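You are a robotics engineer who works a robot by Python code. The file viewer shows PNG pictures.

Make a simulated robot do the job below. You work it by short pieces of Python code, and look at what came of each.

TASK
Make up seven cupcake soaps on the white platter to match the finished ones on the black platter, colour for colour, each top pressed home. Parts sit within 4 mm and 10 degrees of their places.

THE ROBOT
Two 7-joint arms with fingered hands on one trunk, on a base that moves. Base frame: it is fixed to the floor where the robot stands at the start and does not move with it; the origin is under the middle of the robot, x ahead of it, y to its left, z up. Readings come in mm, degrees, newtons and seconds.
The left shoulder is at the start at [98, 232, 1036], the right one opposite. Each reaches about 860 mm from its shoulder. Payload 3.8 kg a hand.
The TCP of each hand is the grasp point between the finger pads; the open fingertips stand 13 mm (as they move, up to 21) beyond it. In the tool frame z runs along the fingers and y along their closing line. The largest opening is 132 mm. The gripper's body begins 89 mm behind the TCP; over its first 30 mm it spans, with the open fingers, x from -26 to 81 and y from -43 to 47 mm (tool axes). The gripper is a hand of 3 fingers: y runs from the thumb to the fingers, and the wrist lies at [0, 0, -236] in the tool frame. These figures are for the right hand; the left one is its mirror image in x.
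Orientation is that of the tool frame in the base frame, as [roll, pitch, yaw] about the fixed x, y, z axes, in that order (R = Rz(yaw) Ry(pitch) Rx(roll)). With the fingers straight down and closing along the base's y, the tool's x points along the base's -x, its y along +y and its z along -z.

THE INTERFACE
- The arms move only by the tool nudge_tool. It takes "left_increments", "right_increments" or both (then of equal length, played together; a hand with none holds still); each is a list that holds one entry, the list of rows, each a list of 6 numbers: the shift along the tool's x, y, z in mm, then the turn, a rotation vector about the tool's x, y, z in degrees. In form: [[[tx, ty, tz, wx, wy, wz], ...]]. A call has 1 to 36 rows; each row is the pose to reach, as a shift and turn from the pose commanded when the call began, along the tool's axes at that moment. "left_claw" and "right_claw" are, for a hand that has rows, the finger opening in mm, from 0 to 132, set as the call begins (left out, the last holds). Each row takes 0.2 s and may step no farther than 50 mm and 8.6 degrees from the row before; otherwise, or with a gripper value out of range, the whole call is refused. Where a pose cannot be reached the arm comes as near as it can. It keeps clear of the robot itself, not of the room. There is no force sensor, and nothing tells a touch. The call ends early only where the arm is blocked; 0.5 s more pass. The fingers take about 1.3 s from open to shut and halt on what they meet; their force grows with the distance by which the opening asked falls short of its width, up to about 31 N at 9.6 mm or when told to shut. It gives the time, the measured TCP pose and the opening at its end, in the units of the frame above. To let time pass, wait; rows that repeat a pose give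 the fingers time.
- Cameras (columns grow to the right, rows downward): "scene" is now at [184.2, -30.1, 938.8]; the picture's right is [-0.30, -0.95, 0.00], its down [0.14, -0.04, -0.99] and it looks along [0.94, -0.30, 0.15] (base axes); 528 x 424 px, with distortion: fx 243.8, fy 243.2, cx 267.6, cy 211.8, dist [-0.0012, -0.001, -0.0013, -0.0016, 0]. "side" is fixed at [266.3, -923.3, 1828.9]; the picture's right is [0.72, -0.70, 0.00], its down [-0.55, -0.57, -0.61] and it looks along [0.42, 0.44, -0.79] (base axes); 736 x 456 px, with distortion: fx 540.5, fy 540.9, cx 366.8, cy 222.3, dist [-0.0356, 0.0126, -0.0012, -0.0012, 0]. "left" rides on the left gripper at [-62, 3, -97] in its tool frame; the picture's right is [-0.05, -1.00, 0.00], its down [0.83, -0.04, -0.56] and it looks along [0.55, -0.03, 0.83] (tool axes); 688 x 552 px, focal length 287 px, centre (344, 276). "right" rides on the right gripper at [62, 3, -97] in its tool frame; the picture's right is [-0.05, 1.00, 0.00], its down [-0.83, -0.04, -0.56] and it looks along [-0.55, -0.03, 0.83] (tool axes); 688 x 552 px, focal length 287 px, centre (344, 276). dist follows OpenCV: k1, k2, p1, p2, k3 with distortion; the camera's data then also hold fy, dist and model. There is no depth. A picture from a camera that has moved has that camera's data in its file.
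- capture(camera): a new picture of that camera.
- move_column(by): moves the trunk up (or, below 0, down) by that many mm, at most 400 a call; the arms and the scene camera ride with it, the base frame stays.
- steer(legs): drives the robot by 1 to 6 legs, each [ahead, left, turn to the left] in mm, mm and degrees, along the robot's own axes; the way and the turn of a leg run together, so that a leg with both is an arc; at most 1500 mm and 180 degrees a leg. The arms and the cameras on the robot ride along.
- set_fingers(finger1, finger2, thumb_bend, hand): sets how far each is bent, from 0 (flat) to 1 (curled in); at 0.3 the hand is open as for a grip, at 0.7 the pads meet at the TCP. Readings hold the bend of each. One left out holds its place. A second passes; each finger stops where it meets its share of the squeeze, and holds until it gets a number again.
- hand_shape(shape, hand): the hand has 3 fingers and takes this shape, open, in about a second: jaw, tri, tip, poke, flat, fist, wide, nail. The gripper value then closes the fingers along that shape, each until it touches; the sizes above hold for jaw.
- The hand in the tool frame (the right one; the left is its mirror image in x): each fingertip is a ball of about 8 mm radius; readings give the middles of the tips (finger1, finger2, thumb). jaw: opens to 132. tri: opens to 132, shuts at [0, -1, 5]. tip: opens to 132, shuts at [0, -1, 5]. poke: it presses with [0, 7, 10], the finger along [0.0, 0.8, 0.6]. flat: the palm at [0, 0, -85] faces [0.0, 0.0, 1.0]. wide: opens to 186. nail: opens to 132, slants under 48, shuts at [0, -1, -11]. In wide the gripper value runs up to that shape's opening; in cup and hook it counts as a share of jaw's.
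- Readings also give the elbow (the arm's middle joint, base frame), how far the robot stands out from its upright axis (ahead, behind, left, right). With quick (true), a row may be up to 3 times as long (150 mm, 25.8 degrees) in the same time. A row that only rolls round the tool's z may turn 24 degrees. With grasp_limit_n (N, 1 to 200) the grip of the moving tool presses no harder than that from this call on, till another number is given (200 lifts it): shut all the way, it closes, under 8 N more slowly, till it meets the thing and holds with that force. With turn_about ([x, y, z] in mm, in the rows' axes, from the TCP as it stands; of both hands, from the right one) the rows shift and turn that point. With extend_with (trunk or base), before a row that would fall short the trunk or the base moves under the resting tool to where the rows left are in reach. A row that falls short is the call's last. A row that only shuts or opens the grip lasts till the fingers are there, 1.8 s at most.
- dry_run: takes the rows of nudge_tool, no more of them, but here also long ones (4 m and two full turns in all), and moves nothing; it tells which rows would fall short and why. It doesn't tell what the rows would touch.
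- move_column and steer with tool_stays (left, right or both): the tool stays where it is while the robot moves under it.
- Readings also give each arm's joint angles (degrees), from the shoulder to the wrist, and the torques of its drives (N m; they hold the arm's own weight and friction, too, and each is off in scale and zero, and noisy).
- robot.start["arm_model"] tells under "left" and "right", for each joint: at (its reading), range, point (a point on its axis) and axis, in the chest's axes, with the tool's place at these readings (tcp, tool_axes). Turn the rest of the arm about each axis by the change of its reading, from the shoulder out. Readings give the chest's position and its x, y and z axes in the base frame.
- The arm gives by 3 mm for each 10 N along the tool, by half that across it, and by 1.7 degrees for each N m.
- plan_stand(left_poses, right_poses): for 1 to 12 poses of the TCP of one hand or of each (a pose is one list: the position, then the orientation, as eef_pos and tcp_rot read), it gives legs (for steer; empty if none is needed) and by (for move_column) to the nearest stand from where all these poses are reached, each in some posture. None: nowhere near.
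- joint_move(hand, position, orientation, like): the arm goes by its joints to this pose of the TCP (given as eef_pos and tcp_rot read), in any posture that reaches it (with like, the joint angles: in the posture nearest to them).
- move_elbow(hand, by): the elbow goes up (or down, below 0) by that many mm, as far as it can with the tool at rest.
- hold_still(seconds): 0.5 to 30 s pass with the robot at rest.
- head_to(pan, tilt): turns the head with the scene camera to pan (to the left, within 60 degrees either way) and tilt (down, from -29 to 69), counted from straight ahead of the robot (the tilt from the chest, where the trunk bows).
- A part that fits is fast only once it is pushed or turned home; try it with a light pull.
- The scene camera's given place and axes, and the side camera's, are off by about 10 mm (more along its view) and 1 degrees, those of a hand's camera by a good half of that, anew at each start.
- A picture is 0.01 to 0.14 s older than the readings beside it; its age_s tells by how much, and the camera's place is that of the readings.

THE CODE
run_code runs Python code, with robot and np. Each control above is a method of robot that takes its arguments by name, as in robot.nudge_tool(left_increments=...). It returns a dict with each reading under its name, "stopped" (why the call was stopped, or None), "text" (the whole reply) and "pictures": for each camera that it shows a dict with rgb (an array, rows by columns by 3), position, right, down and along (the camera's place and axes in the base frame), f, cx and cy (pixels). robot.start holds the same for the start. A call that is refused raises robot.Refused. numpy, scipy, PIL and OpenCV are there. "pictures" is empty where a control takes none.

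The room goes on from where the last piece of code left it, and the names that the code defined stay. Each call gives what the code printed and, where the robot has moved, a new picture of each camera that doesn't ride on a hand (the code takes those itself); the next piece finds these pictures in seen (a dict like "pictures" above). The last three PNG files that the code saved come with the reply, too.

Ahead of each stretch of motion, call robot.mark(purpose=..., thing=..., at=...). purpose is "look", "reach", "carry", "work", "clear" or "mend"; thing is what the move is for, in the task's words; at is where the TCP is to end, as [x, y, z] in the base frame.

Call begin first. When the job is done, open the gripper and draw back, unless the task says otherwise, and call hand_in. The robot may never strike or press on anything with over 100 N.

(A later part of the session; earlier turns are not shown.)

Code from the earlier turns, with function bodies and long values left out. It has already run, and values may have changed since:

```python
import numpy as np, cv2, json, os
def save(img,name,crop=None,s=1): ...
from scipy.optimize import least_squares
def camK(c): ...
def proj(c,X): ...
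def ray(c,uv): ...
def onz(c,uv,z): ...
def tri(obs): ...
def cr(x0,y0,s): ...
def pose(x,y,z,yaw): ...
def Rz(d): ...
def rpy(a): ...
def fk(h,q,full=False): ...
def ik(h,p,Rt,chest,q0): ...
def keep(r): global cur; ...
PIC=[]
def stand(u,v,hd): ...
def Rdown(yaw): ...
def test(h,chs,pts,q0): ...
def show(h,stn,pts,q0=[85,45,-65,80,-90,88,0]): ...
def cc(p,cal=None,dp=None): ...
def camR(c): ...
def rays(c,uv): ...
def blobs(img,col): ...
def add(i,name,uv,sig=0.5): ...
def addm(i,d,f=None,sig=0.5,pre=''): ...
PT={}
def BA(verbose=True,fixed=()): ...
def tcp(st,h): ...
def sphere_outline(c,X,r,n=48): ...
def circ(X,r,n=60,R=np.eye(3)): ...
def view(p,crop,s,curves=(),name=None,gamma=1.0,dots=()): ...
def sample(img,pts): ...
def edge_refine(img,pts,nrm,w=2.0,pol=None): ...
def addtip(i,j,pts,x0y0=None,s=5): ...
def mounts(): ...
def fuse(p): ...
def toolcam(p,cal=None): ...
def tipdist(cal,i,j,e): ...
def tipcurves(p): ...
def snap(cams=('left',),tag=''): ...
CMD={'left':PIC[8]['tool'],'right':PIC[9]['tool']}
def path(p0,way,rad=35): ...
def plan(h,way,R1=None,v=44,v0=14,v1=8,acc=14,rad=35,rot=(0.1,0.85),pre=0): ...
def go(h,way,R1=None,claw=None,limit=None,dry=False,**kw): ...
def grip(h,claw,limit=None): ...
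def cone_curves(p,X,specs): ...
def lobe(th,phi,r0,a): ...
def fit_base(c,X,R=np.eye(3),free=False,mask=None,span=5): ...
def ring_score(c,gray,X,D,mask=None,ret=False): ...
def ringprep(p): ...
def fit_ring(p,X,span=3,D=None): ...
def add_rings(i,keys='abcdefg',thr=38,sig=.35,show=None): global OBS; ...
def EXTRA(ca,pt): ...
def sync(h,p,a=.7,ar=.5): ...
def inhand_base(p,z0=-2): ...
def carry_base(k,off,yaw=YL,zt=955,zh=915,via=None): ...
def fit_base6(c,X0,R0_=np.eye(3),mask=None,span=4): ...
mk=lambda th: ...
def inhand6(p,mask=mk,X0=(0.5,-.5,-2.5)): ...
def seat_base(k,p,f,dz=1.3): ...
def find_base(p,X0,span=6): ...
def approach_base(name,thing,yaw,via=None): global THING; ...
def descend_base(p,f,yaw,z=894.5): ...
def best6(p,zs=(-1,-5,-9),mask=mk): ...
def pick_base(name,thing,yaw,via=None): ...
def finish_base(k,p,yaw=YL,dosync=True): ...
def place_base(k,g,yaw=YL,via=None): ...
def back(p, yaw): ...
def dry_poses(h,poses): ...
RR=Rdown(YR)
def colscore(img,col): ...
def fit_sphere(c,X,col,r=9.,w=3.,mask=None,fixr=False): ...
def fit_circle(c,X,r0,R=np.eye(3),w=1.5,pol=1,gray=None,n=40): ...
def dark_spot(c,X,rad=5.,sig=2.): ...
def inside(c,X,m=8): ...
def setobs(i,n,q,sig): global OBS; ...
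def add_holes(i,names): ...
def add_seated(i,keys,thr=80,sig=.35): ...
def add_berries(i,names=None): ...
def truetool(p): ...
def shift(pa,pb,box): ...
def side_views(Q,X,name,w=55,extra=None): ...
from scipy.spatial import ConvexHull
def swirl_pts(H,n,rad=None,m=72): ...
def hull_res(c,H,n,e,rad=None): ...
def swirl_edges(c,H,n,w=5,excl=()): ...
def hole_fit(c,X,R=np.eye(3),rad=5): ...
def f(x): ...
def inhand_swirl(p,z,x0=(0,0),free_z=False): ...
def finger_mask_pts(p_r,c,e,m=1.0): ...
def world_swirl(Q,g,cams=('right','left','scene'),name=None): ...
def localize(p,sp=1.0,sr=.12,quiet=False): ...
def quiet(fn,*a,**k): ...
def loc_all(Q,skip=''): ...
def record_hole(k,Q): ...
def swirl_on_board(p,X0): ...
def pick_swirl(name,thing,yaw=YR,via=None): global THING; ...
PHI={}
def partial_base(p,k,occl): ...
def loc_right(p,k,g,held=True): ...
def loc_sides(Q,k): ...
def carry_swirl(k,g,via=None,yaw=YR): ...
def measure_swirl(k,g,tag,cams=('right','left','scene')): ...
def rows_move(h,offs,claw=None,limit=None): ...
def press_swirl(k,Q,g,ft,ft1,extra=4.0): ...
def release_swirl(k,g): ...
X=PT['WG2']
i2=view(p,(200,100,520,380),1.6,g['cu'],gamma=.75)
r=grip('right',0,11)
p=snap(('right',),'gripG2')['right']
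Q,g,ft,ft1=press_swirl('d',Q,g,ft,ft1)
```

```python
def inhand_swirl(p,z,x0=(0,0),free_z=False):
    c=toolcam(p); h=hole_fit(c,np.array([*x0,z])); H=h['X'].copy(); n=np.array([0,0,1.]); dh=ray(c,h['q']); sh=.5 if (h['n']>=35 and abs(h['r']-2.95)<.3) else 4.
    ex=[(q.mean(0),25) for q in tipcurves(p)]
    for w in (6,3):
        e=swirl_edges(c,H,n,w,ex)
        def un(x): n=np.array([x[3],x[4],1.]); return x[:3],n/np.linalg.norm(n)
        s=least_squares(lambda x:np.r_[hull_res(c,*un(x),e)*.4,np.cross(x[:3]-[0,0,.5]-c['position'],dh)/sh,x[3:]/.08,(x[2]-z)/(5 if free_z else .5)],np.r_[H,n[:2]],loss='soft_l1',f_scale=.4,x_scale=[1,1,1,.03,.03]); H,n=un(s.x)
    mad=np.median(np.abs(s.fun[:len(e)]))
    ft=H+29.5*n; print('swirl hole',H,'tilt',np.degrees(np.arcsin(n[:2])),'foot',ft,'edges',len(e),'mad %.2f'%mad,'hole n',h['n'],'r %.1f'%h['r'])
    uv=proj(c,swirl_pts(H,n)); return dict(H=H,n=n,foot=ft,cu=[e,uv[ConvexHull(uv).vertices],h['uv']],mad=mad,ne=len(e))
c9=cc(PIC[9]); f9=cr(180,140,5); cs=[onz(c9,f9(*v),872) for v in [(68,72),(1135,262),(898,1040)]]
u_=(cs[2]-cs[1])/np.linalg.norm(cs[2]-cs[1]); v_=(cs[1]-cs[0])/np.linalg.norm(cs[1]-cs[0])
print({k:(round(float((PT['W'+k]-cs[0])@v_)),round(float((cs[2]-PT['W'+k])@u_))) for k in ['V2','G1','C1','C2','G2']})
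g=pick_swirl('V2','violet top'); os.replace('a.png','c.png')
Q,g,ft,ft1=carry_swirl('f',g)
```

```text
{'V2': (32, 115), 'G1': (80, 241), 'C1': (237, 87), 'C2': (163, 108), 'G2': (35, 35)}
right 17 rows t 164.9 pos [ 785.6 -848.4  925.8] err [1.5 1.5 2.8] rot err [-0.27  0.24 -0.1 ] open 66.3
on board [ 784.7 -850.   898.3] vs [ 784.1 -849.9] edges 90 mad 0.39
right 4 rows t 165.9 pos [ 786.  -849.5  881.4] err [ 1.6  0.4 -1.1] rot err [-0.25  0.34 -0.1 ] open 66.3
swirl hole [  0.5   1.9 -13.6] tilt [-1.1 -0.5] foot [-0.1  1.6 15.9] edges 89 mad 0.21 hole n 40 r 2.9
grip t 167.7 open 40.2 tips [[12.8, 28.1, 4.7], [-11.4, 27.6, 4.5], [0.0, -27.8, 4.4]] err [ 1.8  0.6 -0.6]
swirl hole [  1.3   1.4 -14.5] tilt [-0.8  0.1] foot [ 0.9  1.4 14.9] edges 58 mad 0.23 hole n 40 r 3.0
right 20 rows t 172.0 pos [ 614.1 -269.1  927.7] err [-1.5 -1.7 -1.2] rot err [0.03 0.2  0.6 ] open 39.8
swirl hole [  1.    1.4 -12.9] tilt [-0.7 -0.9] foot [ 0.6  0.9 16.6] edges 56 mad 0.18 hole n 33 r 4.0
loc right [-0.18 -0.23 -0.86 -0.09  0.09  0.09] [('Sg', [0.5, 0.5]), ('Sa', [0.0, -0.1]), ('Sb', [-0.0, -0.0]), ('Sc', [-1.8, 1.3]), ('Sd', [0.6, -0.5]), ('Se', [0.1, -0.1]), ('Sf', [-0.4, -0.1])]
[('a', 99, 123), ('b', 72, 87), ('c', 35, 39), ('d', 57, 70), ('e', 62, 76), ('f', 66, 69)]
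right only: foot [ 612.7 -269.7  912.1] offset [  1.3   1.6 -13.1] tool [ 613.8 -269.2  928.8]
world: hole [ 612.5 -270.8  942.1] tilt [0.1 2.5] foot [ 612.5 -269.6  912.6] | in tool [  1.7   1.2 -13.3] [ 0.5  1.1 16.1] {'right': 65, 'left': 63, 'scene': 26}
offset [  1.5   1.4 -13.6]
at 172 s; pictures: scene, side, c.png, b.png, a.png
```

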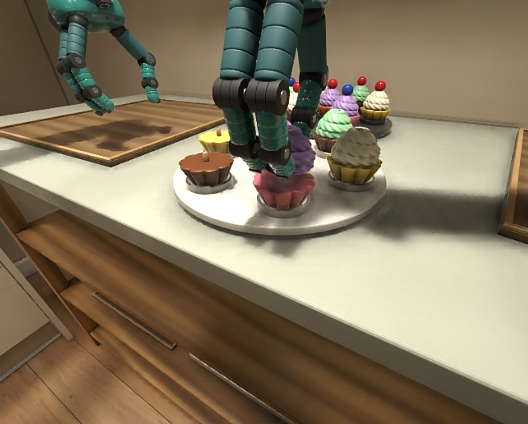

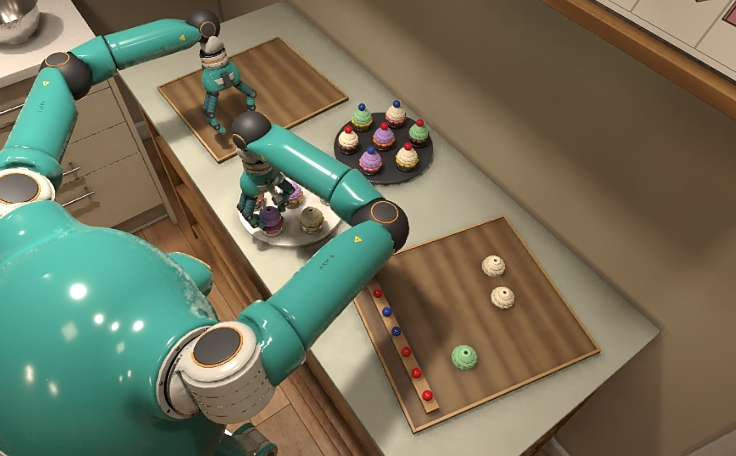

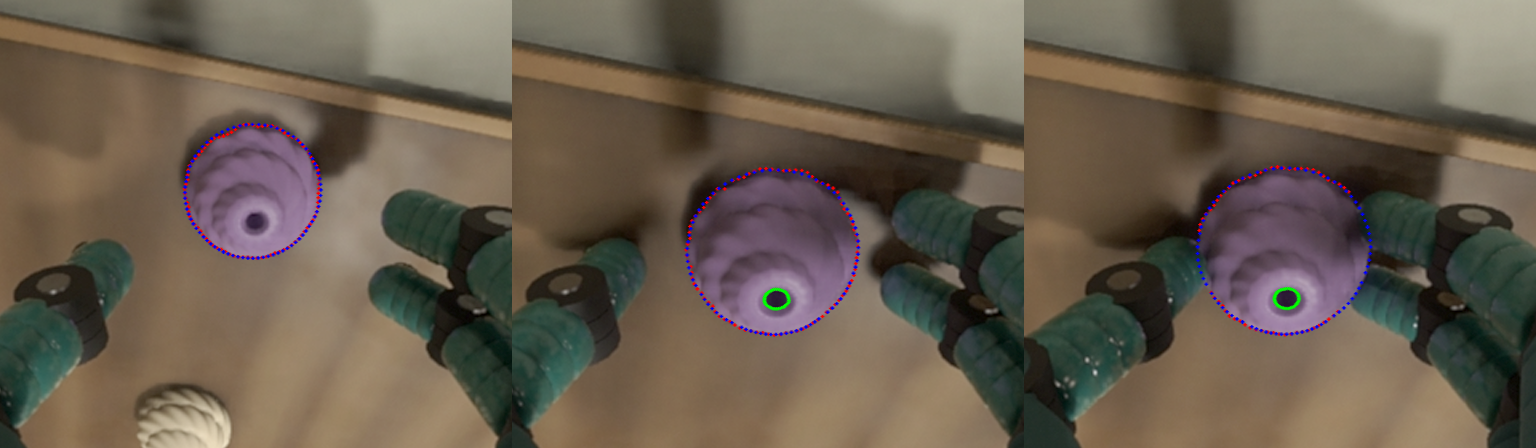

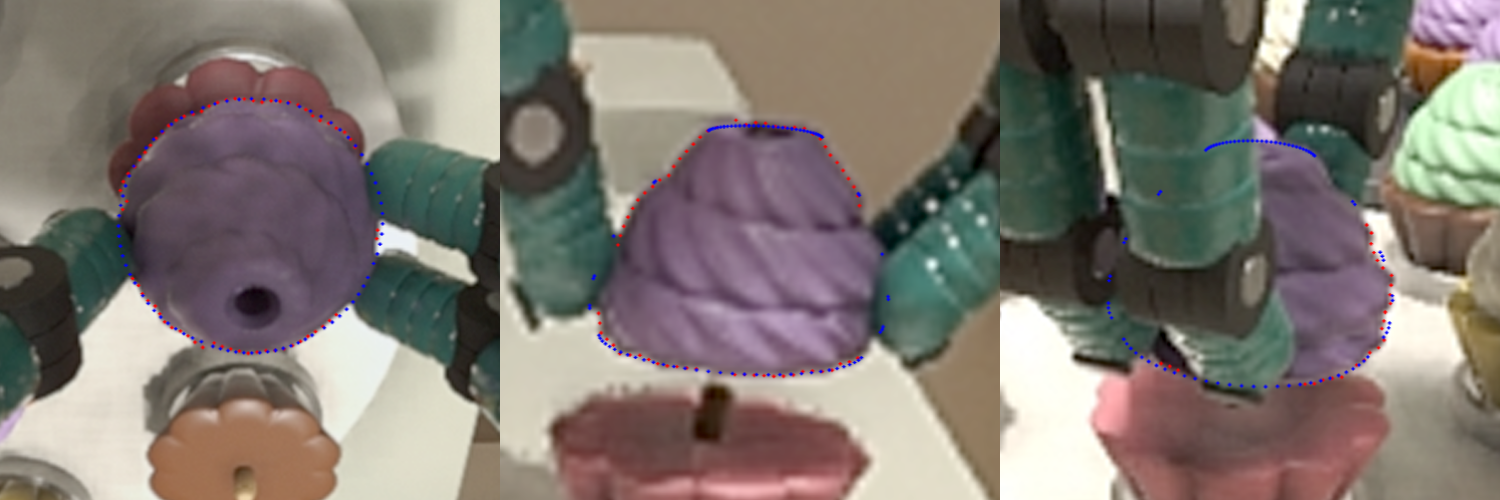

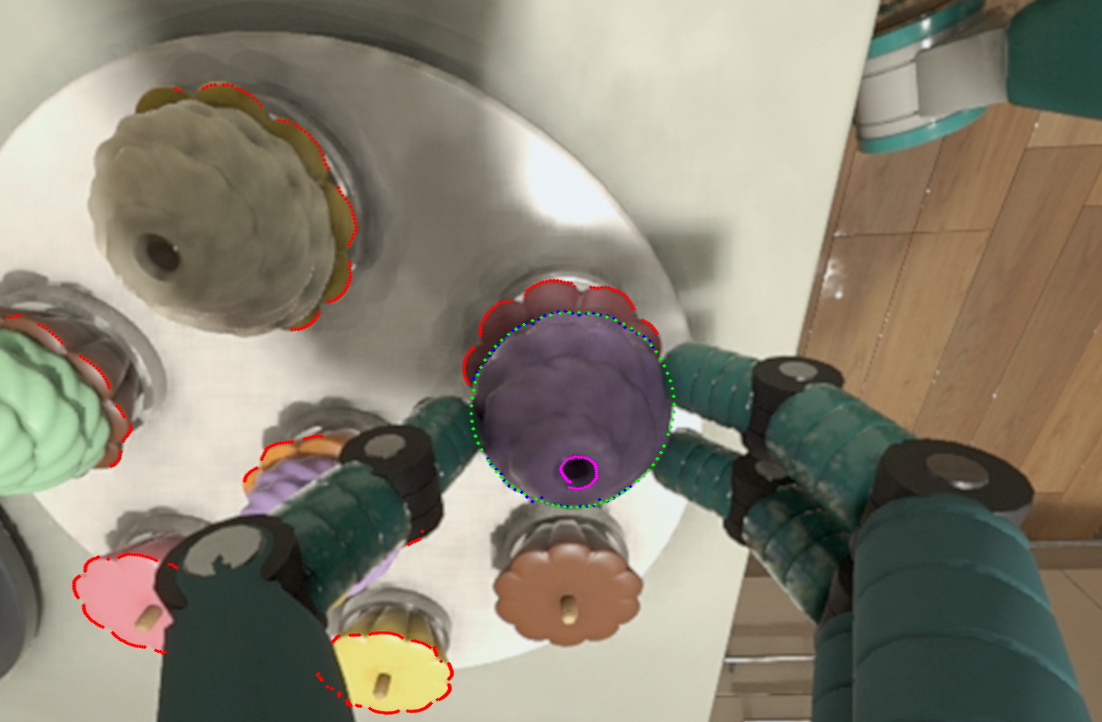

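```python
Q,g,ft,ft1=press_swirl('f',Q,g,ft,ft1)
if max(ft[2],ft1[2])<900 and min(ft[2],ft1[2])<899.4: release_swirl('f',g)
```

```text
rows 7 t 173.6 err [0.3 1.6 3.1] open 39.8 torques [12.34, 2.74, 4.83]
swirl hole [  0.5   1.1 -13.8] tilt [0.9 0. ] foot [ 1.   1.1 15.7] edges 56 mad 0.20 hole n 40 r 3.0
loc right [-0.61 -0.86  0.34  0.01  0.14  0.03] [('Sa', [-0.1, -0.0]), ('Sb', [0.3, 0.0]), ('Sc', [-2.3, 2.0]), ('Sd', [1.1, -0.2]), ('Se', [-0.1, -0.3]), ('Sf', [-0.1, 0.2])]
[('a', 86, 115), ('b', 79, 103), ('c', 30, 36), ('d', 48, 55), ('e', 77, 79), ('f', 52, 57)]
right only: foot [ 613.9 -268.   897.6] offset [ 0.1 -0.1  1.5] tool [ 615.2 -267.2  913.3]
world: hole [ 614.3 -269.6  927.4] tilt [-1.2  4.7] foot [ 613.7 -267.2  898. ] | in tool [  2.4   0.6 -14.1] [ 0.2  1.4 15.3] {'right': 64, 'left': 62, 'scene': 23}
offset [ 0.3 -0.9  1. ]
PRESSED foot z 898.0 897.6
grip t 174.8 open 62.2 tips [[12.3, 39.3, 5.3], [-12.3, 39.3, 5.5], [-0.6, -41.0, 3.8]] err [ 0.5  1.4 -0.3]
swirl hole [  1.    1.8 -17.1] tilt [-0.2 -0.7] foot [ 0.9  1.4 12.4] edges 89 mad 0.18 hole n 0 r 0.0
loc right [-0.21 -0.9  -0.05  0.06  0.15  0.1 ] [('Sa', [-0.1, -0.1]), ('Sb', [0.3, -0.1]), ('Sc', [0.6, 1.4]), ('Sd', [1.1, -0.2]), ('Se', [-0.3, -0.5]), ('Sf', [-0.1, 0.3])]
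[('a', 89, 123), ('b', 55, 62), ('c', 25, 26), ('d', 45, 54), ('e', 80, 86), ('f', 76, 77)]
right only: foot [ 614.  -267.9  897.8] offset [ 0.  -0.2  1.3] tool [ 615.6 -267.3  910.2]
world: hole [ 613.8 -269.1  927.5] tilt [0.6 3. ] foot [ 614.  -267.5  898. ] | in tool [  2.    1.7 -17.2] [ 0.4  1.4 12.2] {'right': 90, 'left': 82, 'scene': 21}
offset [-0.  -0.6  1.1]
hole f [ 613.5 -266.2  927.5] vs peg [-0.5  1.9] 0 0
at 175 s; pictures: scene, side, b.png, a.png
```

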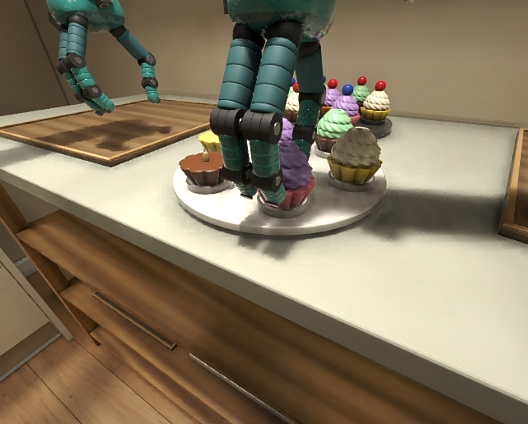

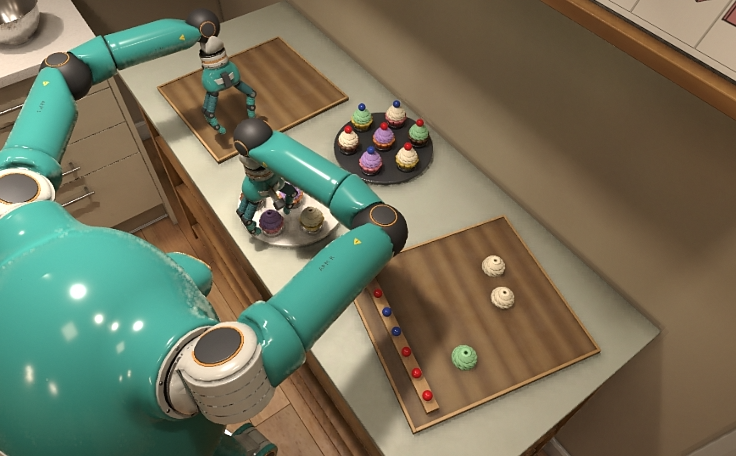

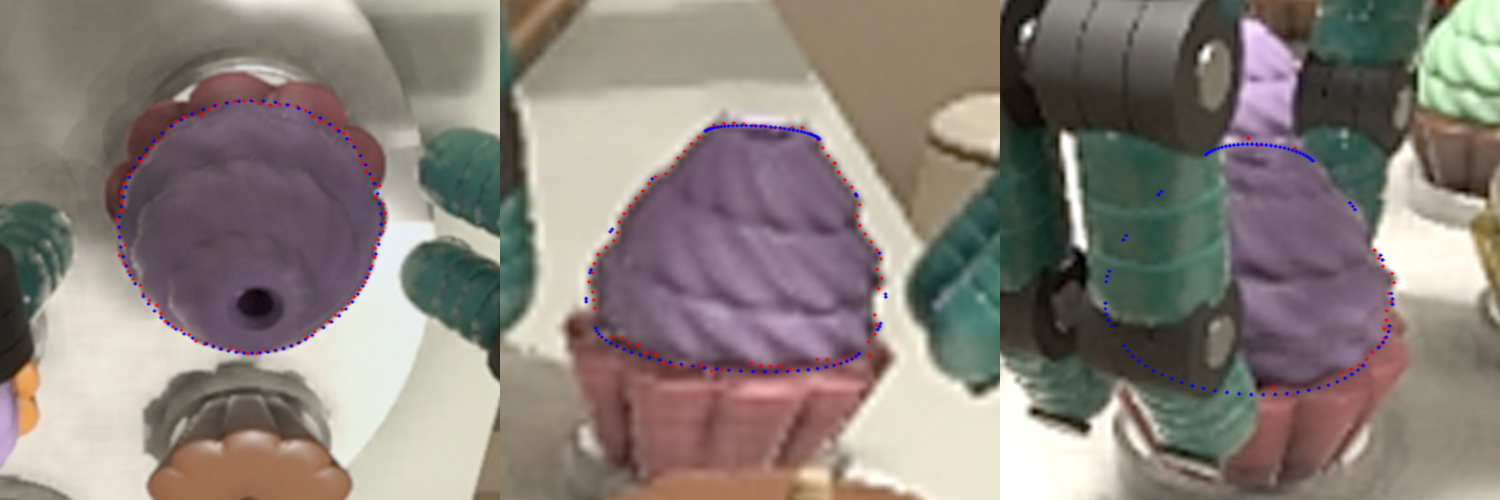

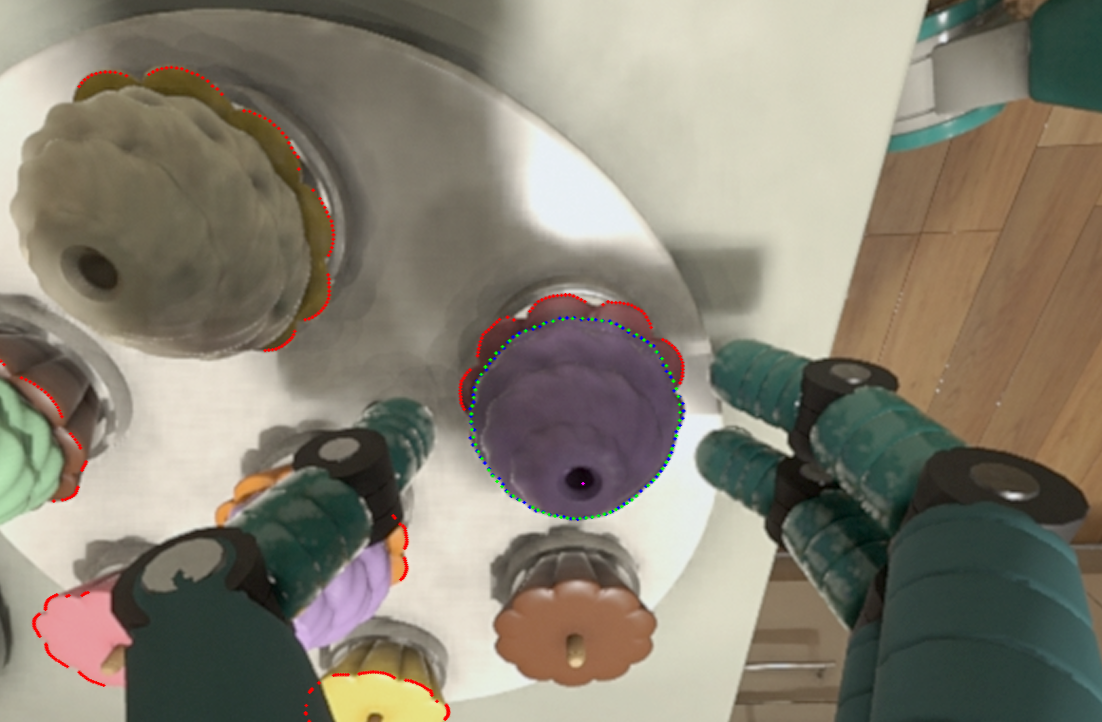

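```python
pl=[p for p in PIC if p['cam']=='right'][-1]
fg=fit_base(cc(pl),PT['Sg'],free=True,span=2); print(fg['X'],PT['Sg'],fg['phi'],np.degrees(PHI['g']),fg['n'])
if fg['n']>85: PHI['g']=np.radians(fg['phi'])
g=pick_swirl('C1','cream top'); os.replace('a.png','c.png')
Q,g,ft,ft1=carry_swirl('b',g,via=[[800,-400,962]])
```

```text
[ 627.1 -180.7  899.1] [ 627.3 -181.2  899.1] 7.431614411597146 7.34152569919018 107
right 16 rows t 178.4 pos [ 888.1 -670.3  923.8] err [0.8 0.1 0.8] rot err [-0.21 -0.07  0.  ] open 65.7
on board [ 887.2 -671.   898.3] vs [ 887.3 -670.4] edges 90 mad 0.67
right 4 rows t 179.5 pos [ 889.  -668.9  883.6] err [1.7 1.8 1.1] rot err [-0.21 -0.07  0.  ] open 65.7
swirl hole [  0.9   0.9 -13.3] tilt [-0.5 -0.6] foot [ 0.6  0.6 16.2] edges 88 mad 0.23 hole n 37 r 2.9
grip t 181.3 open 40.2 tips [[11.8, 28.6, 4.6], [-12.2, 28.1, 4.9], [0.1, -27.1, 5.0]] err [1.8 1.7 1.4]
swirl hole [  0.9   1.1 -13.7] tilt [-1.  1.] foot [ 0.4  1.6 15.8] edges 56 mad 0.21 hole n 36 r 3.1
right 17 rows t 185.1 pos [ 779.6 -200.6  932.4] err [-0.3  3.   2.6] rot err [ 0.1  -0.01 -0.  ] open 39.5
swirl hole [  0.9  -0.3 -13.2] tilt [0.8 3.1] foot [ 1.3  1.3 16.3] edges 58 mad 0.22 hole n 38 r 2.8
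loc right [ 0.25 -0.8  -0.21  0.02  0.05  0.01] [('Sb', [-0.3, -0.1]), ('Sc', [0.5, -0.8]), ('Sd', [-0.0, 0.3]), ('Sg', [-0.1, 0.2])]
[('b', 71, 71), ('c', 84, 88), ('d', 75, 74), ('g', 63, 70)]
right only: foot [ 777.8 -203.1  914.9] offset [  0.4  -0.7 -15.9] tool [ 779.3 -202.   931.2]
world: hole [ 779.8 -202.9  944. ] tilt [-3.6  0. ] foot [ 778.  -202.9  914.6] | in tool [  0.8  -0.6 -12.8] [ 1.1  1.2 16.6] {'right': 64, 'left': 56, 'scene': 28}
offset [  0.3  -1.  -15.5]
at 185 s; pictures: scene, side, c.png, b.png, a.png
```

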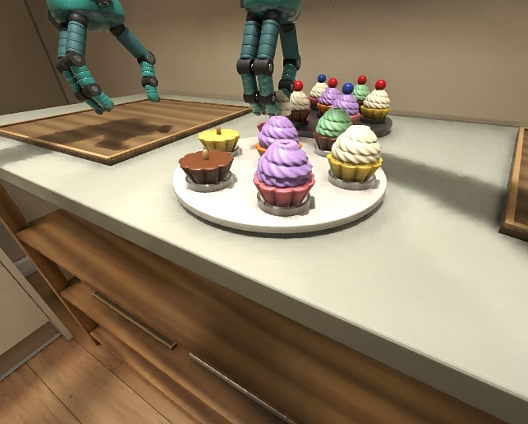

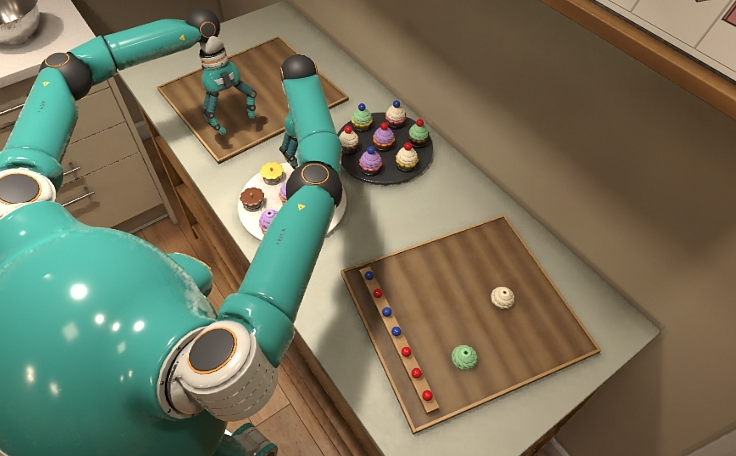

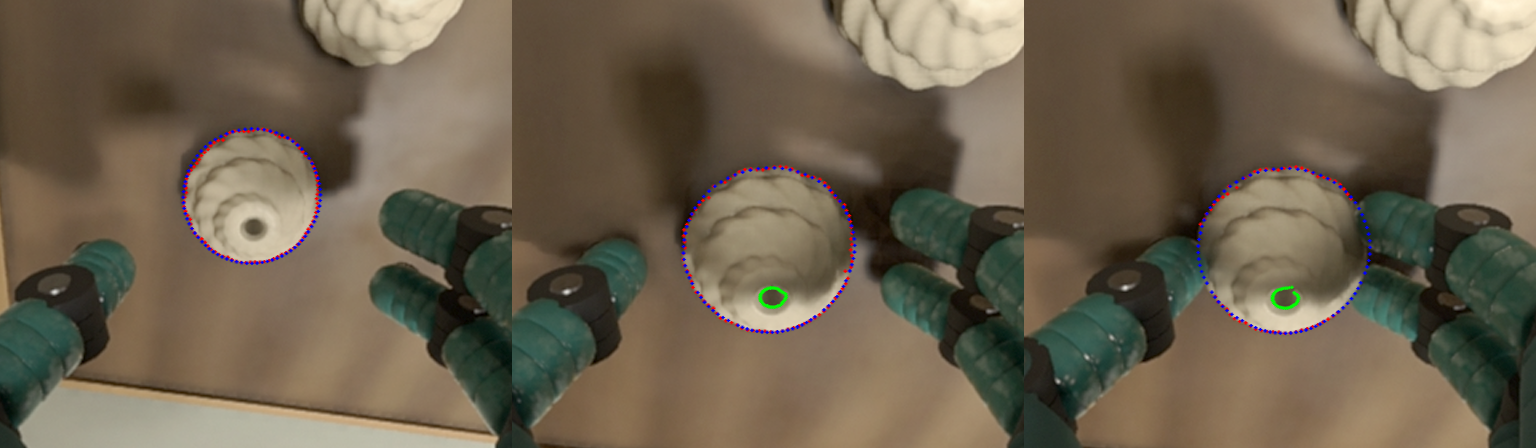

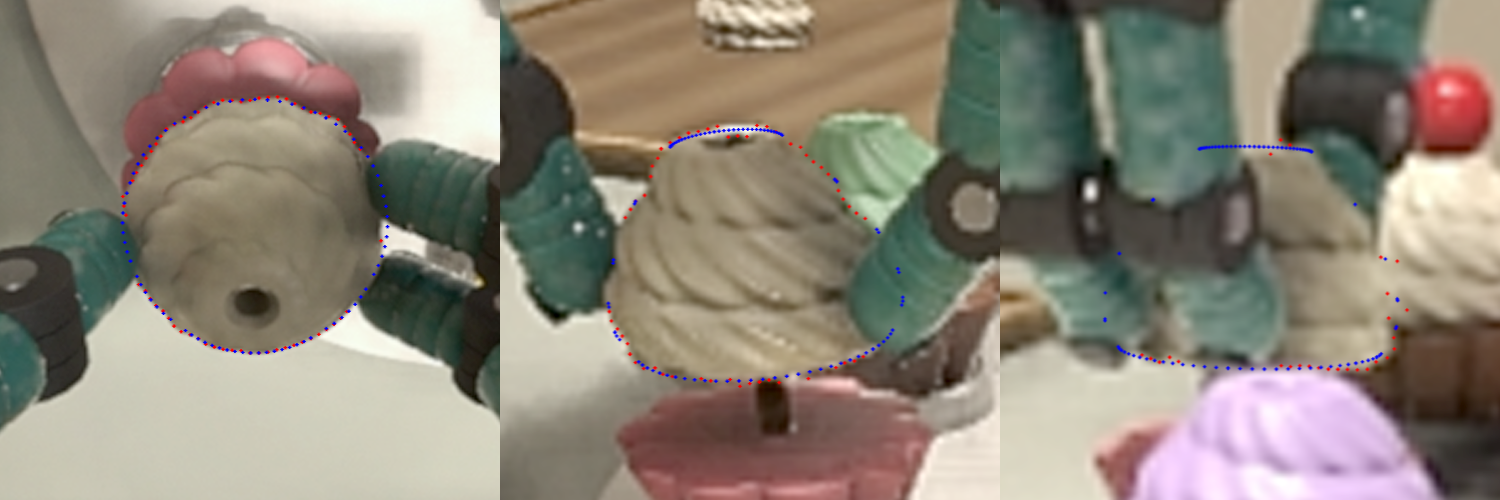

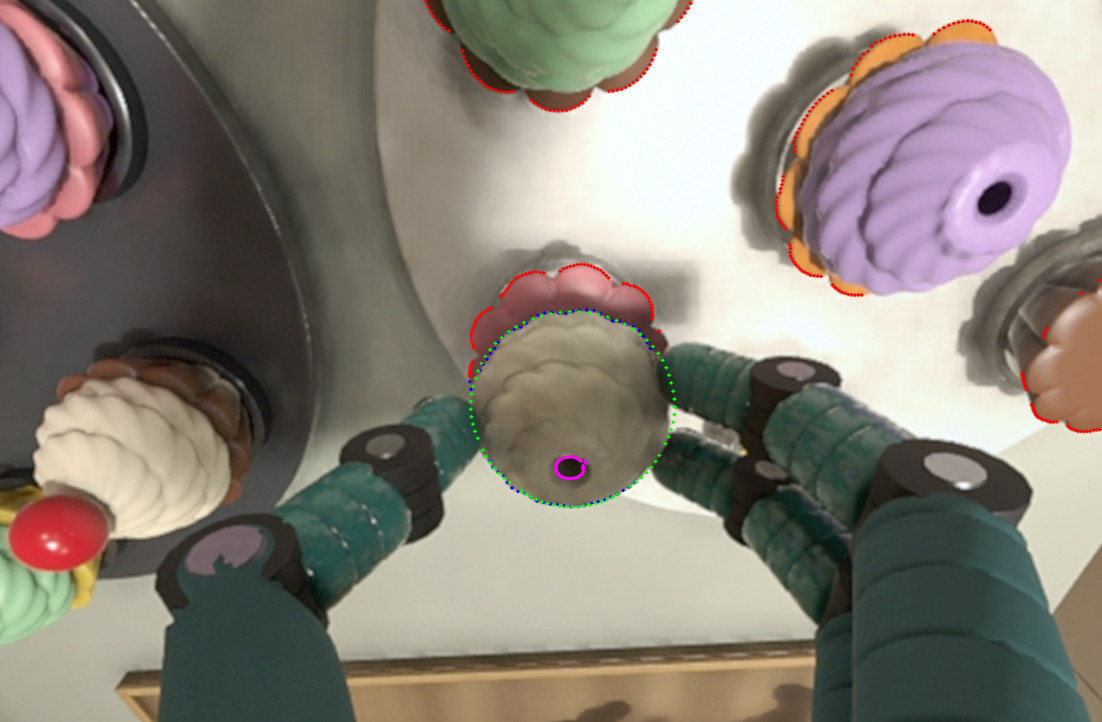

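```python
Q,g,ft,ft1=press_swirl('b',Q,g,ft,ft1)
if max(ft[2],ft1[2])<900 and min(ft[2],ft1[2])<899.4: release_swirl('b',g)
```

```text
rows 7 t 186.6 err [-0.3  1.   4.1] open 39.7 torques [13.88, 4.8, 2.41]
swirl hole [  0.7   0.7 -13.9] tilt [0.5 0.9] foot [ 1.   1.1 15.6] edges 58 mad 0.22 hole n 38 r 3.0
loc right [ 0.59 -0.61  1.04  0.05 -0.08 -0.09] [('Sb', [0.1, 0.2]), ('Sc', [0.6, -0.2]), ('Sd', [-0.1, 0.1]), ('Sg', [-2.5, -0.1])]
[('b', 59, 59), ('c', 84, 88), ('d', 74, 73), ('g', 37, 53)]
right only: foot [ 778.  -203.9  898.5] offset [0.3 0.1 0.6] tool [ 779.2 -203.1  914.1]
world: hole [ 778.6 -204.5  928. ] tilt [-0.8  1.8] foot [ 778.2 -203.6  898.5] | in tool [  1.5   0.4 -13.9] [ 0.7  1.  15.6] {'right': 64, 'left': 60, 'scene': 26}
offset [ 0.1 -0.2  0.5]
PRESSED foot z 898.5 898.5
grip t 187.8 open 63.1 tips [[12.5, 39.9, 5.6], [-12.5, 40.1, 4.7], [-0.9, -40.2, 3.9]] err [ 0.4 -1.5 -0.5]
swirl hole [  0.2   3.1 -17.4] tilt [-1.1 -3.1] foot [-0.3  1.5 12.1] edges 88 mad 0.22 hole n 0 r 0.0
loc right [ 0.45 -0.53  0.39  0.03 -0.06 -0.01] [('Sg', [-2.4, 0.2]), ('Sa', [-0.1, 0.3]), ('Sb', [-0.1, -0.0]), ('Sc', [0.8, -0.4]), ('Sd', [-0.1, 0.2])]
[('a', 40, 42), ('b', 81, 84), ('c', 86, 87), ('d', 75, 74)]
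right only: foot [ 778.4 -203.5  898. ] offset [-0.1 -0.3  1. ] tool [ 779.8 -204.1  910.1]
world: hole [ 777.8 -204.6  927.8] tilt [0.5 2.3] foot [ 778.1 -203.5  898.4] | in tool [  0.8   1.9 -17.7] [-0.3  1.8 11.8] {'right': 88, 'left': 85, 'scene': 26}
offset [ 0.2 -0.4  0.7]
hole b [ 777.7 -201.6  927.5] vs peg [-0.5  2.2] 0 0
at 188 s; pictures: scene, side, b.png, a.png
```

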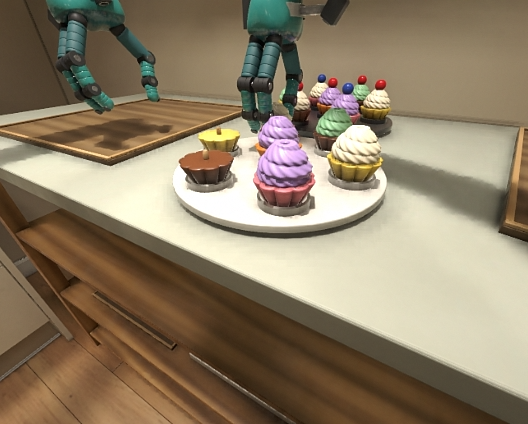

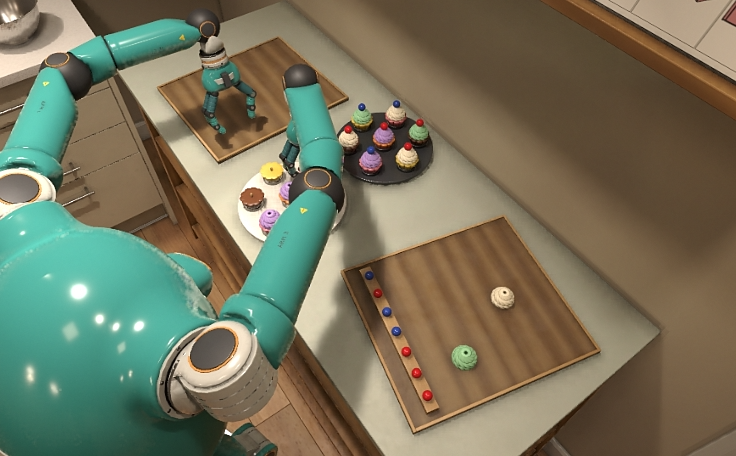

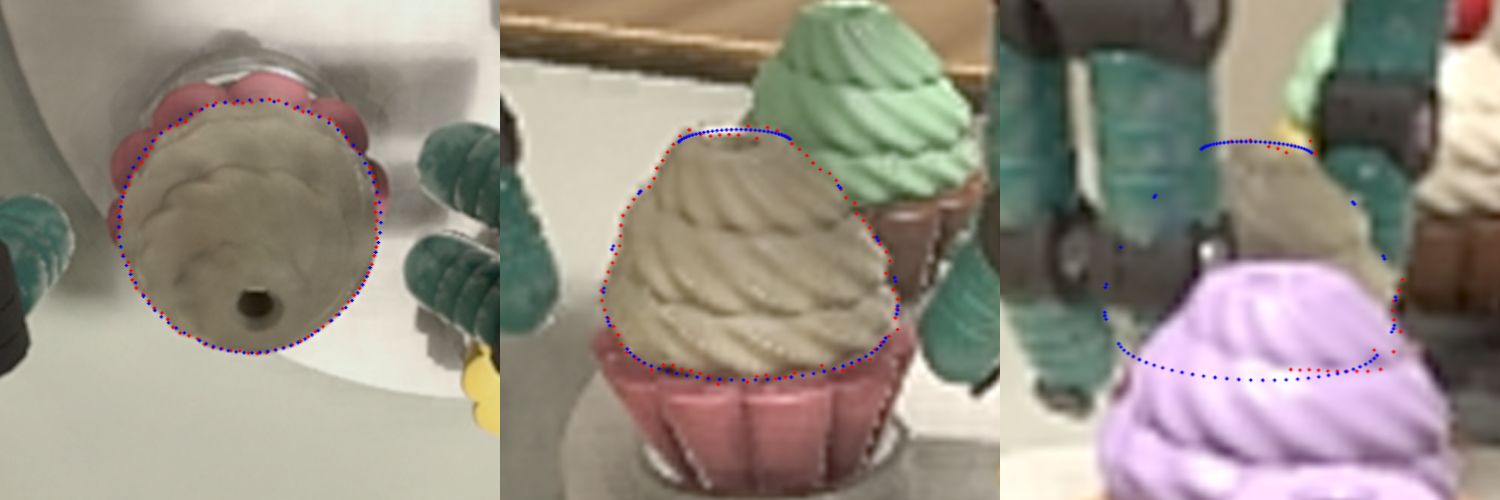

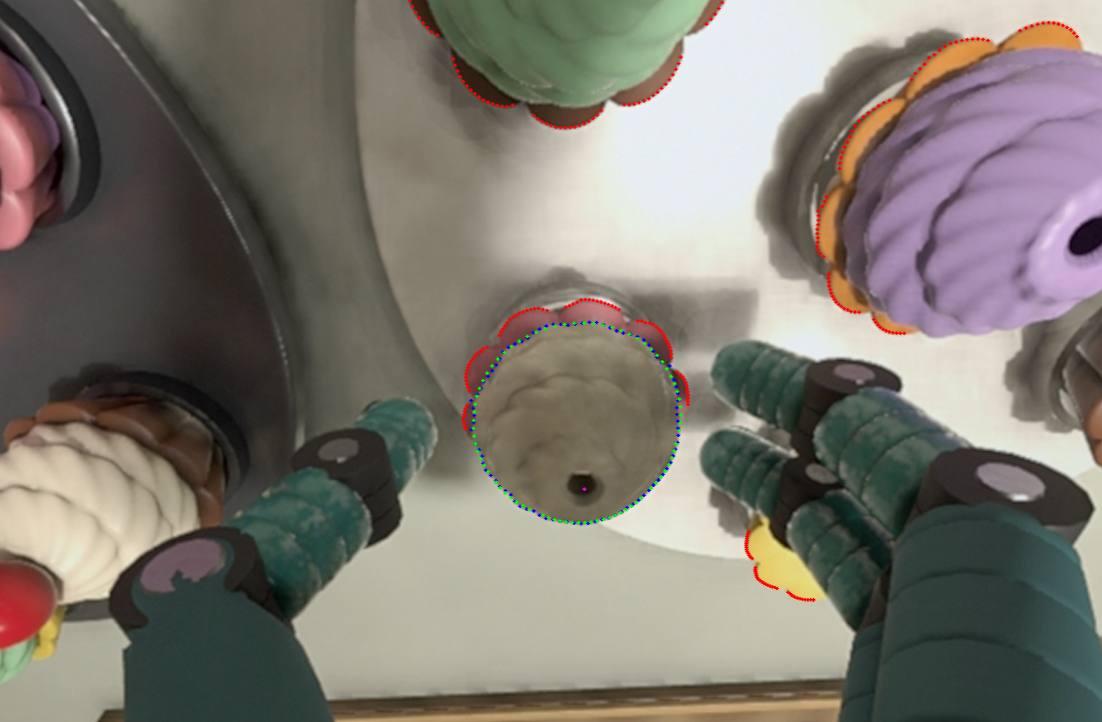

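```python
g=pick_swirl('C2','cream top'); os.replace('a.png','c.png')
Q,g,ft,ft1=carry_swirl('g',g)
```

```text
right 17 rows t 191.7 pos [ 841.4 -730.9  923.8] err [ 1.6 -0.3  0.8] rot err [-0.01 -0.1   0.1 ] open 66.1
on board [ 839.9 -731.4  898.3] vs [ 839.8 -730.6] edges 89 mad 0.52
right 4 rows t 192.8 pos [ 840.6 -729.8  881.4] err [ 0.7  1.2 -1.1] rot err [-0.11 -0.08  0.1 ] open 66.1
swirl hole [  0.1   0.  -14.4] tilt [-1.  0.] foot [-0.4  0.  15.1] edges 88 mad 0.19 hole n 40 r 2.9
grip t 194.6 open 41.0 tips [[12.0, 27.8, 4.7], [-12.2, 27.4, 5.1], [-0.4, -29.0, 4.1]] err [ 0.8  1.2 -1. ]
swirl hole [  0.7   0.7 -15.6] tilt [-1.8  0.6] foot [-0.2  1.  13.9] edges 57 mad 0.21 hole n 40 r 3.0
right 19 rows t 198.9 pos [ 627.1 -181.   926.7] err [-1.2  0.5 -1.2] rot err [-0.11 -0.08  0.1 ] open 40.2
swirl hole [  1.7   0.1 -15.7] tilt [-3.   1.3] foot [ 0.1  0.8 13.8] edges 57 mad 0.20 hole n 40 r 2.9
loc right [-0.92 -0.5   0.67 -0.06 -0.07  0.02] [('Sa', [-0.9, 1.4]), ('Sb', [0.2, 0.3]), ('Sc', [-0.0, -1.0]), ('Sf', [0.1, 0.2]), ('Sg', [-0.4, -0.7])]
[('a', 40, 52), ('b', 70, 80), ('c', 65, 80), ('f', 76, 75), ('g', 59, 63)]
right only: foot [ 627.4 -180.9  912.2] offset [ -0.1  -0.3 -13.1] tool [ 628.2 -180.8  926. ]
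world: hole [ 628.  -182.   941.2] tilt [-1.2  2.8] foot [ 627.3 -180.6  911.7] | in tool [  1.3   0.  -15.2] [-0.1  0.9 14.2] {'right': 61, 'left': 62, 'scene': 37}
offset [ -0.   -0.6 -12.6]
at 199 s; pictures: scene, side, c.png, b.png, a.png
```

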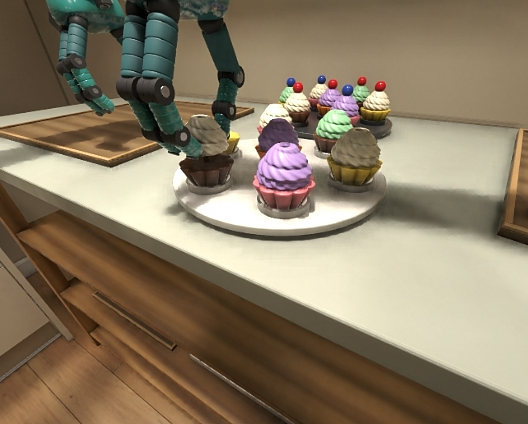

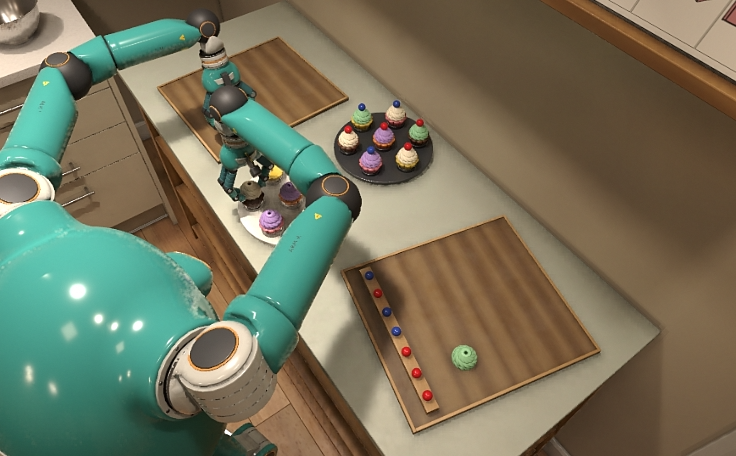

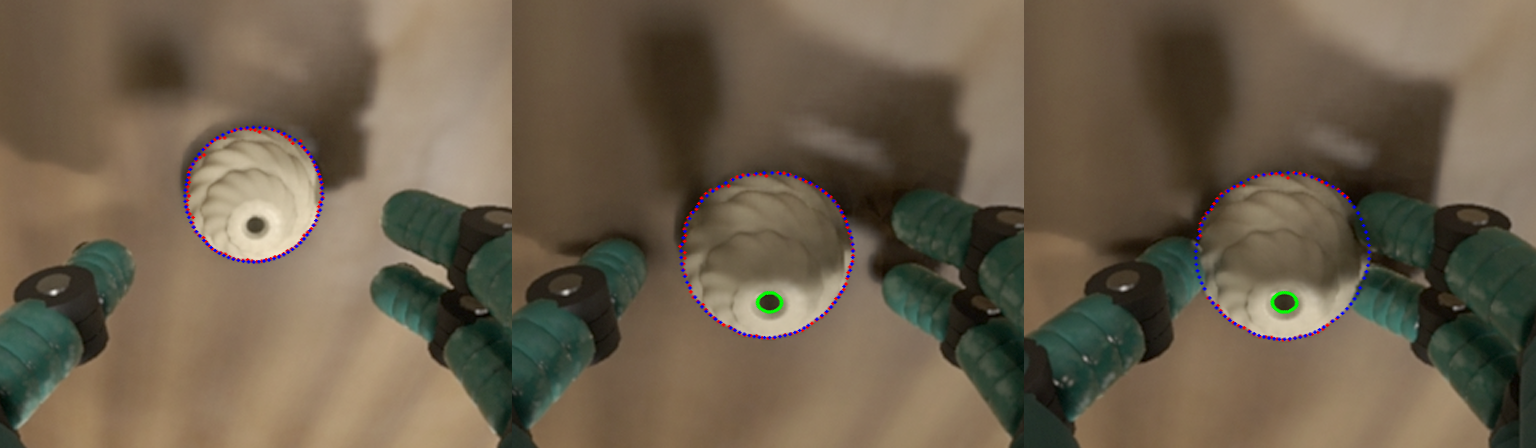

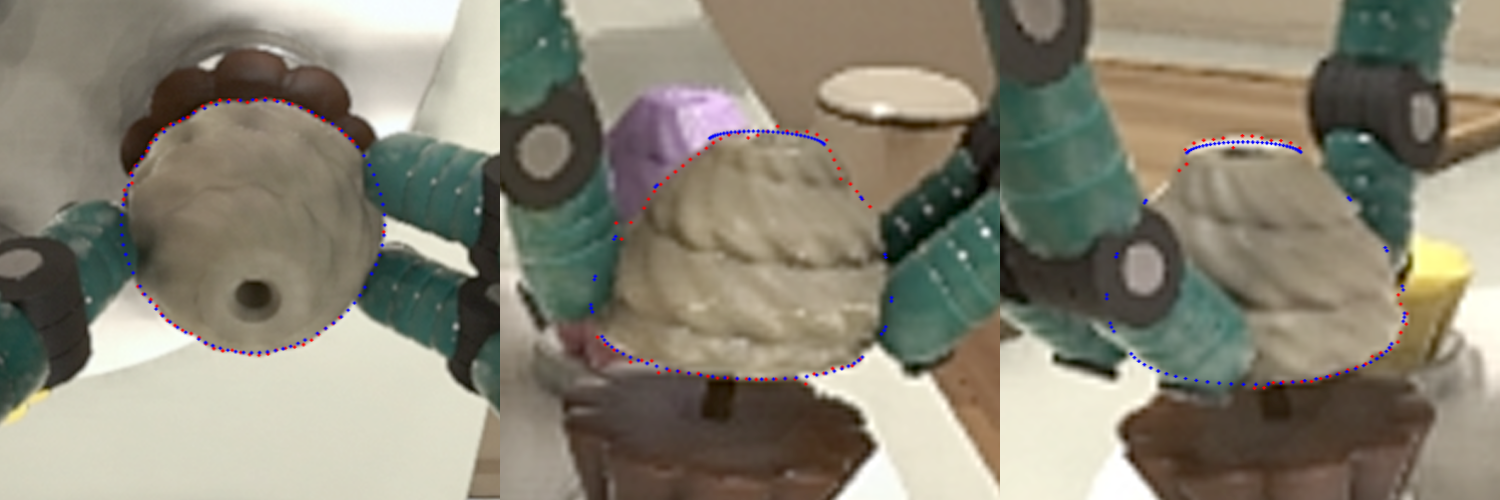

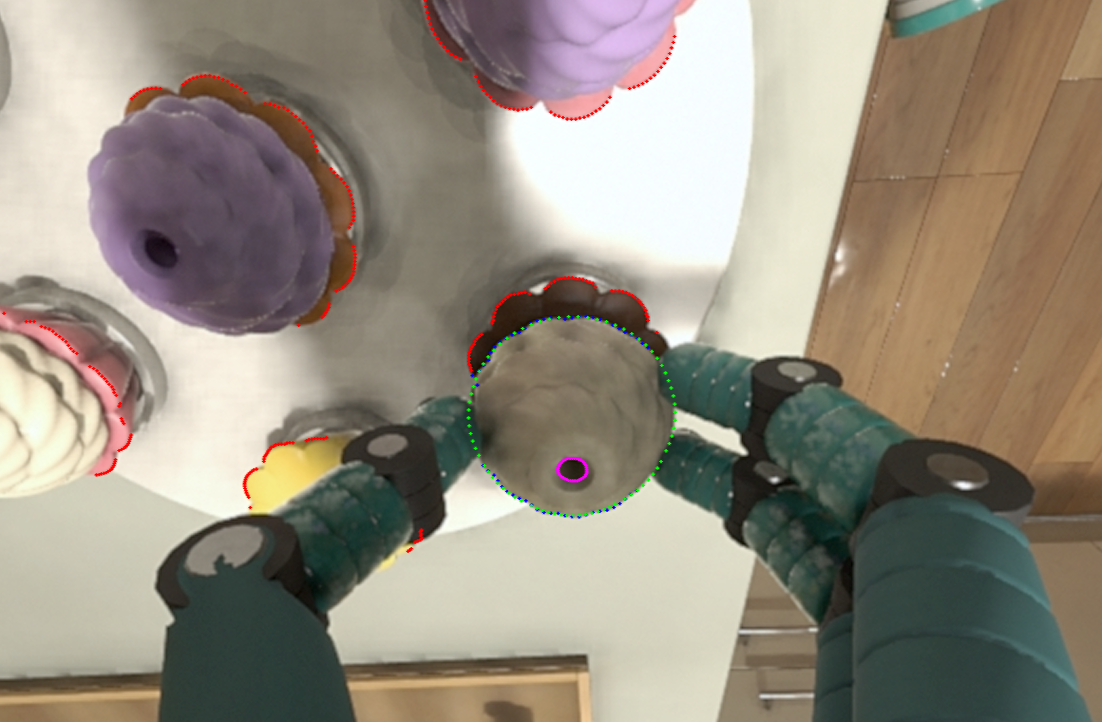

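```python
Q,g,ft,ft1=press_swirl('g',Q,g,ft,ft1)
assert max(ft[2],ft1[2])<900 and min(ft[2],ft1[2])<899.4
release_swirl('g',g)
g=pick_swirl('G1','green top'); os.replace('a.png','c.png')
Q,g,ft,ft1=carry_swirl('a',g)
```

```text
rows 7 t 200.3 err [ 0.5 -0.3  4.9] open 39.7 torques [13.66, 2.9, 4.7]
swirl hole [  0.5   0.5 -15.7] tilt [0.2 0.4] foot [ 0.6  0.7 13.8] edges 57 mad 0.18 hole n 40 r 2.8
loc right [ 0.68 -1.46  0.58 -0.05 -0.    0.06] [('Sa', [-0.1, 0.8]), ('Sb', [-0.0, 0.2]), ('Sc', [0.3, -0.5]), ('Sf', [-0.1, 0.0]), ('Sg', [-0.2, 0.2])]
[('a', 57, 62), ('b', 59, 68), ('c', 73, 81), ('f', 72, 71), ('g', 55, 57)]
right only: foot [ 627.3 -181.7  898.7] offset [0.  0.6 0.4] tool [ 628.  -181.2  912.5]
world: hole [ 627.7 -181.6  928. ] tilt [-1.   0.4] foot [ 627.2 -181.5  898.5] | in tool [  0.4   0.2 -15.5] [ 0.4  0.8 14. ] {'right': 60, 'left': 61, 'scene': 35}
offset [0.1 0.3 0.6]
PRESSED foot z 898.5 898.7
grip t 201.6 open 62.2 tips [[11.4, 37.5, 5.7], [-12.1, 39.2, 5.0], [0.2, -40.4, 4.3]] err [0.1 0.5 3.2]
swirl hole [  0.2   0.8 -18.1] tilt [0.3 0. ] foot [ 0.4  0.8 11.4] edges 89 mad 0.19 hole n 40 r 2.9
loc right [-0.11 -1.73  0.62 -0.02 -0.01  0.05] [('Sa', [0.2, 0.3]), ('Sb', [-0.1, 0.2]), ('Sc', [0.1, -0.7]), ('Sf', [-0.1, 0.1]), ('Sg', [-0.0, 0.2])]
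[('a', 58, 66), ('b', 50, 68), ('c', 72, 79), ('f', 71, 70), ('g', 69, 80)]
right only: foot [ 627.3 -181.7  898.6] offset [-0.   0.6  0.5] tool [ 628.1 -181.5  910. ]
world: hole [ 627.6 -181.6  927.9] tilt [-0.6  0.1] foot [ 627.3 -181.5  898.4] | in tool [  0.2   0.5 -17.9] [ 0.2  0.8 11.6] {'right': 87, 'left': 80, 'scene': 51}
offset [0.  0.4 0.7]
hole g [ 627.3 -180.7  927.5] vs peg [-0.   0.4] 40 2.9
right 18 rows t 205.7 pos [ 684.8 -759.6  925.7] err [-0.  -1.2  2.7] rot err [-0.01 -0.1   0.1 ] open 65.7
on board [ 685.5 -758.9  898.3] vs [ 684.8 -758.4] edges 90 mad 0.38
right 4 rows t 206.8 pos [ 685.  -757.9  884.3] err [-0.1  0.8  1.8] rot err [-0.01 -0.1  -0.  ] open 65.7
swirl hole [  0.3   0.8 -14.3] tilt [-1.  -0.4] foot [-0.2  0.6 15.2] edges 90 mad 0.24 hole n 40 r 2.9
grip t 208.3 open 43.0 tips [[12.0, 27.8, 5.0], [-11.9, 28.5, 5.6], [0.1, -31.0, 4.1]] err [-0.5  0.8  2.1]
swirl hole [  0.4  -0.  -14.4] tilt [-0.8  0.6] foot [ 0.   0.2 15.1] edges 60 mad 0.20 hole n 40 r 2.9
right 20 rows t 212.8 pos [ 711.9 -148.5  927.8] err [ 2.8  0.3 -1.3] rot err [0.11 0.08 0.1 ] open 39.9
swirl hole [  0.6   0.2 -13.5] tilt [0.2 1.2] foot [ 0.7  0.8 16. ] edges 57 mad 0.19 hole n 0 r 0.0
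loc right [ 0.39 -0.75 -0.17  0.02  0.02  0.  ] [('Sa', [-0.2, -0.2]), ('Sb', [-0.1, -0.0]), ('Sc', [0.0, 0.1]), ('Sg', [0.1, -0.1])]
[('a', 48, 62), ('b', 87, 89), ('c', 76, 75), ('g', 72, 81)]
right only: foot [ 709.8 -150.   912. ] offset [ -1.    1.1 -12.9] tool [ 710.8 -149.4  927.9]
world: hole [ 711.  -149.1  940.2] tilt [-1.9 -0.4] foot [ 710.1 -149.3  910.7] | in tool [ -0.3  -0.2 -12.2] [ 0.1  0.7 17.2] {'right': 64, 'left': 60, 'scene': 31}
offset [ -1.3   0.5 -11.6]
at 213 s; pictures: scene, side, c.png, b.png, a.png
```

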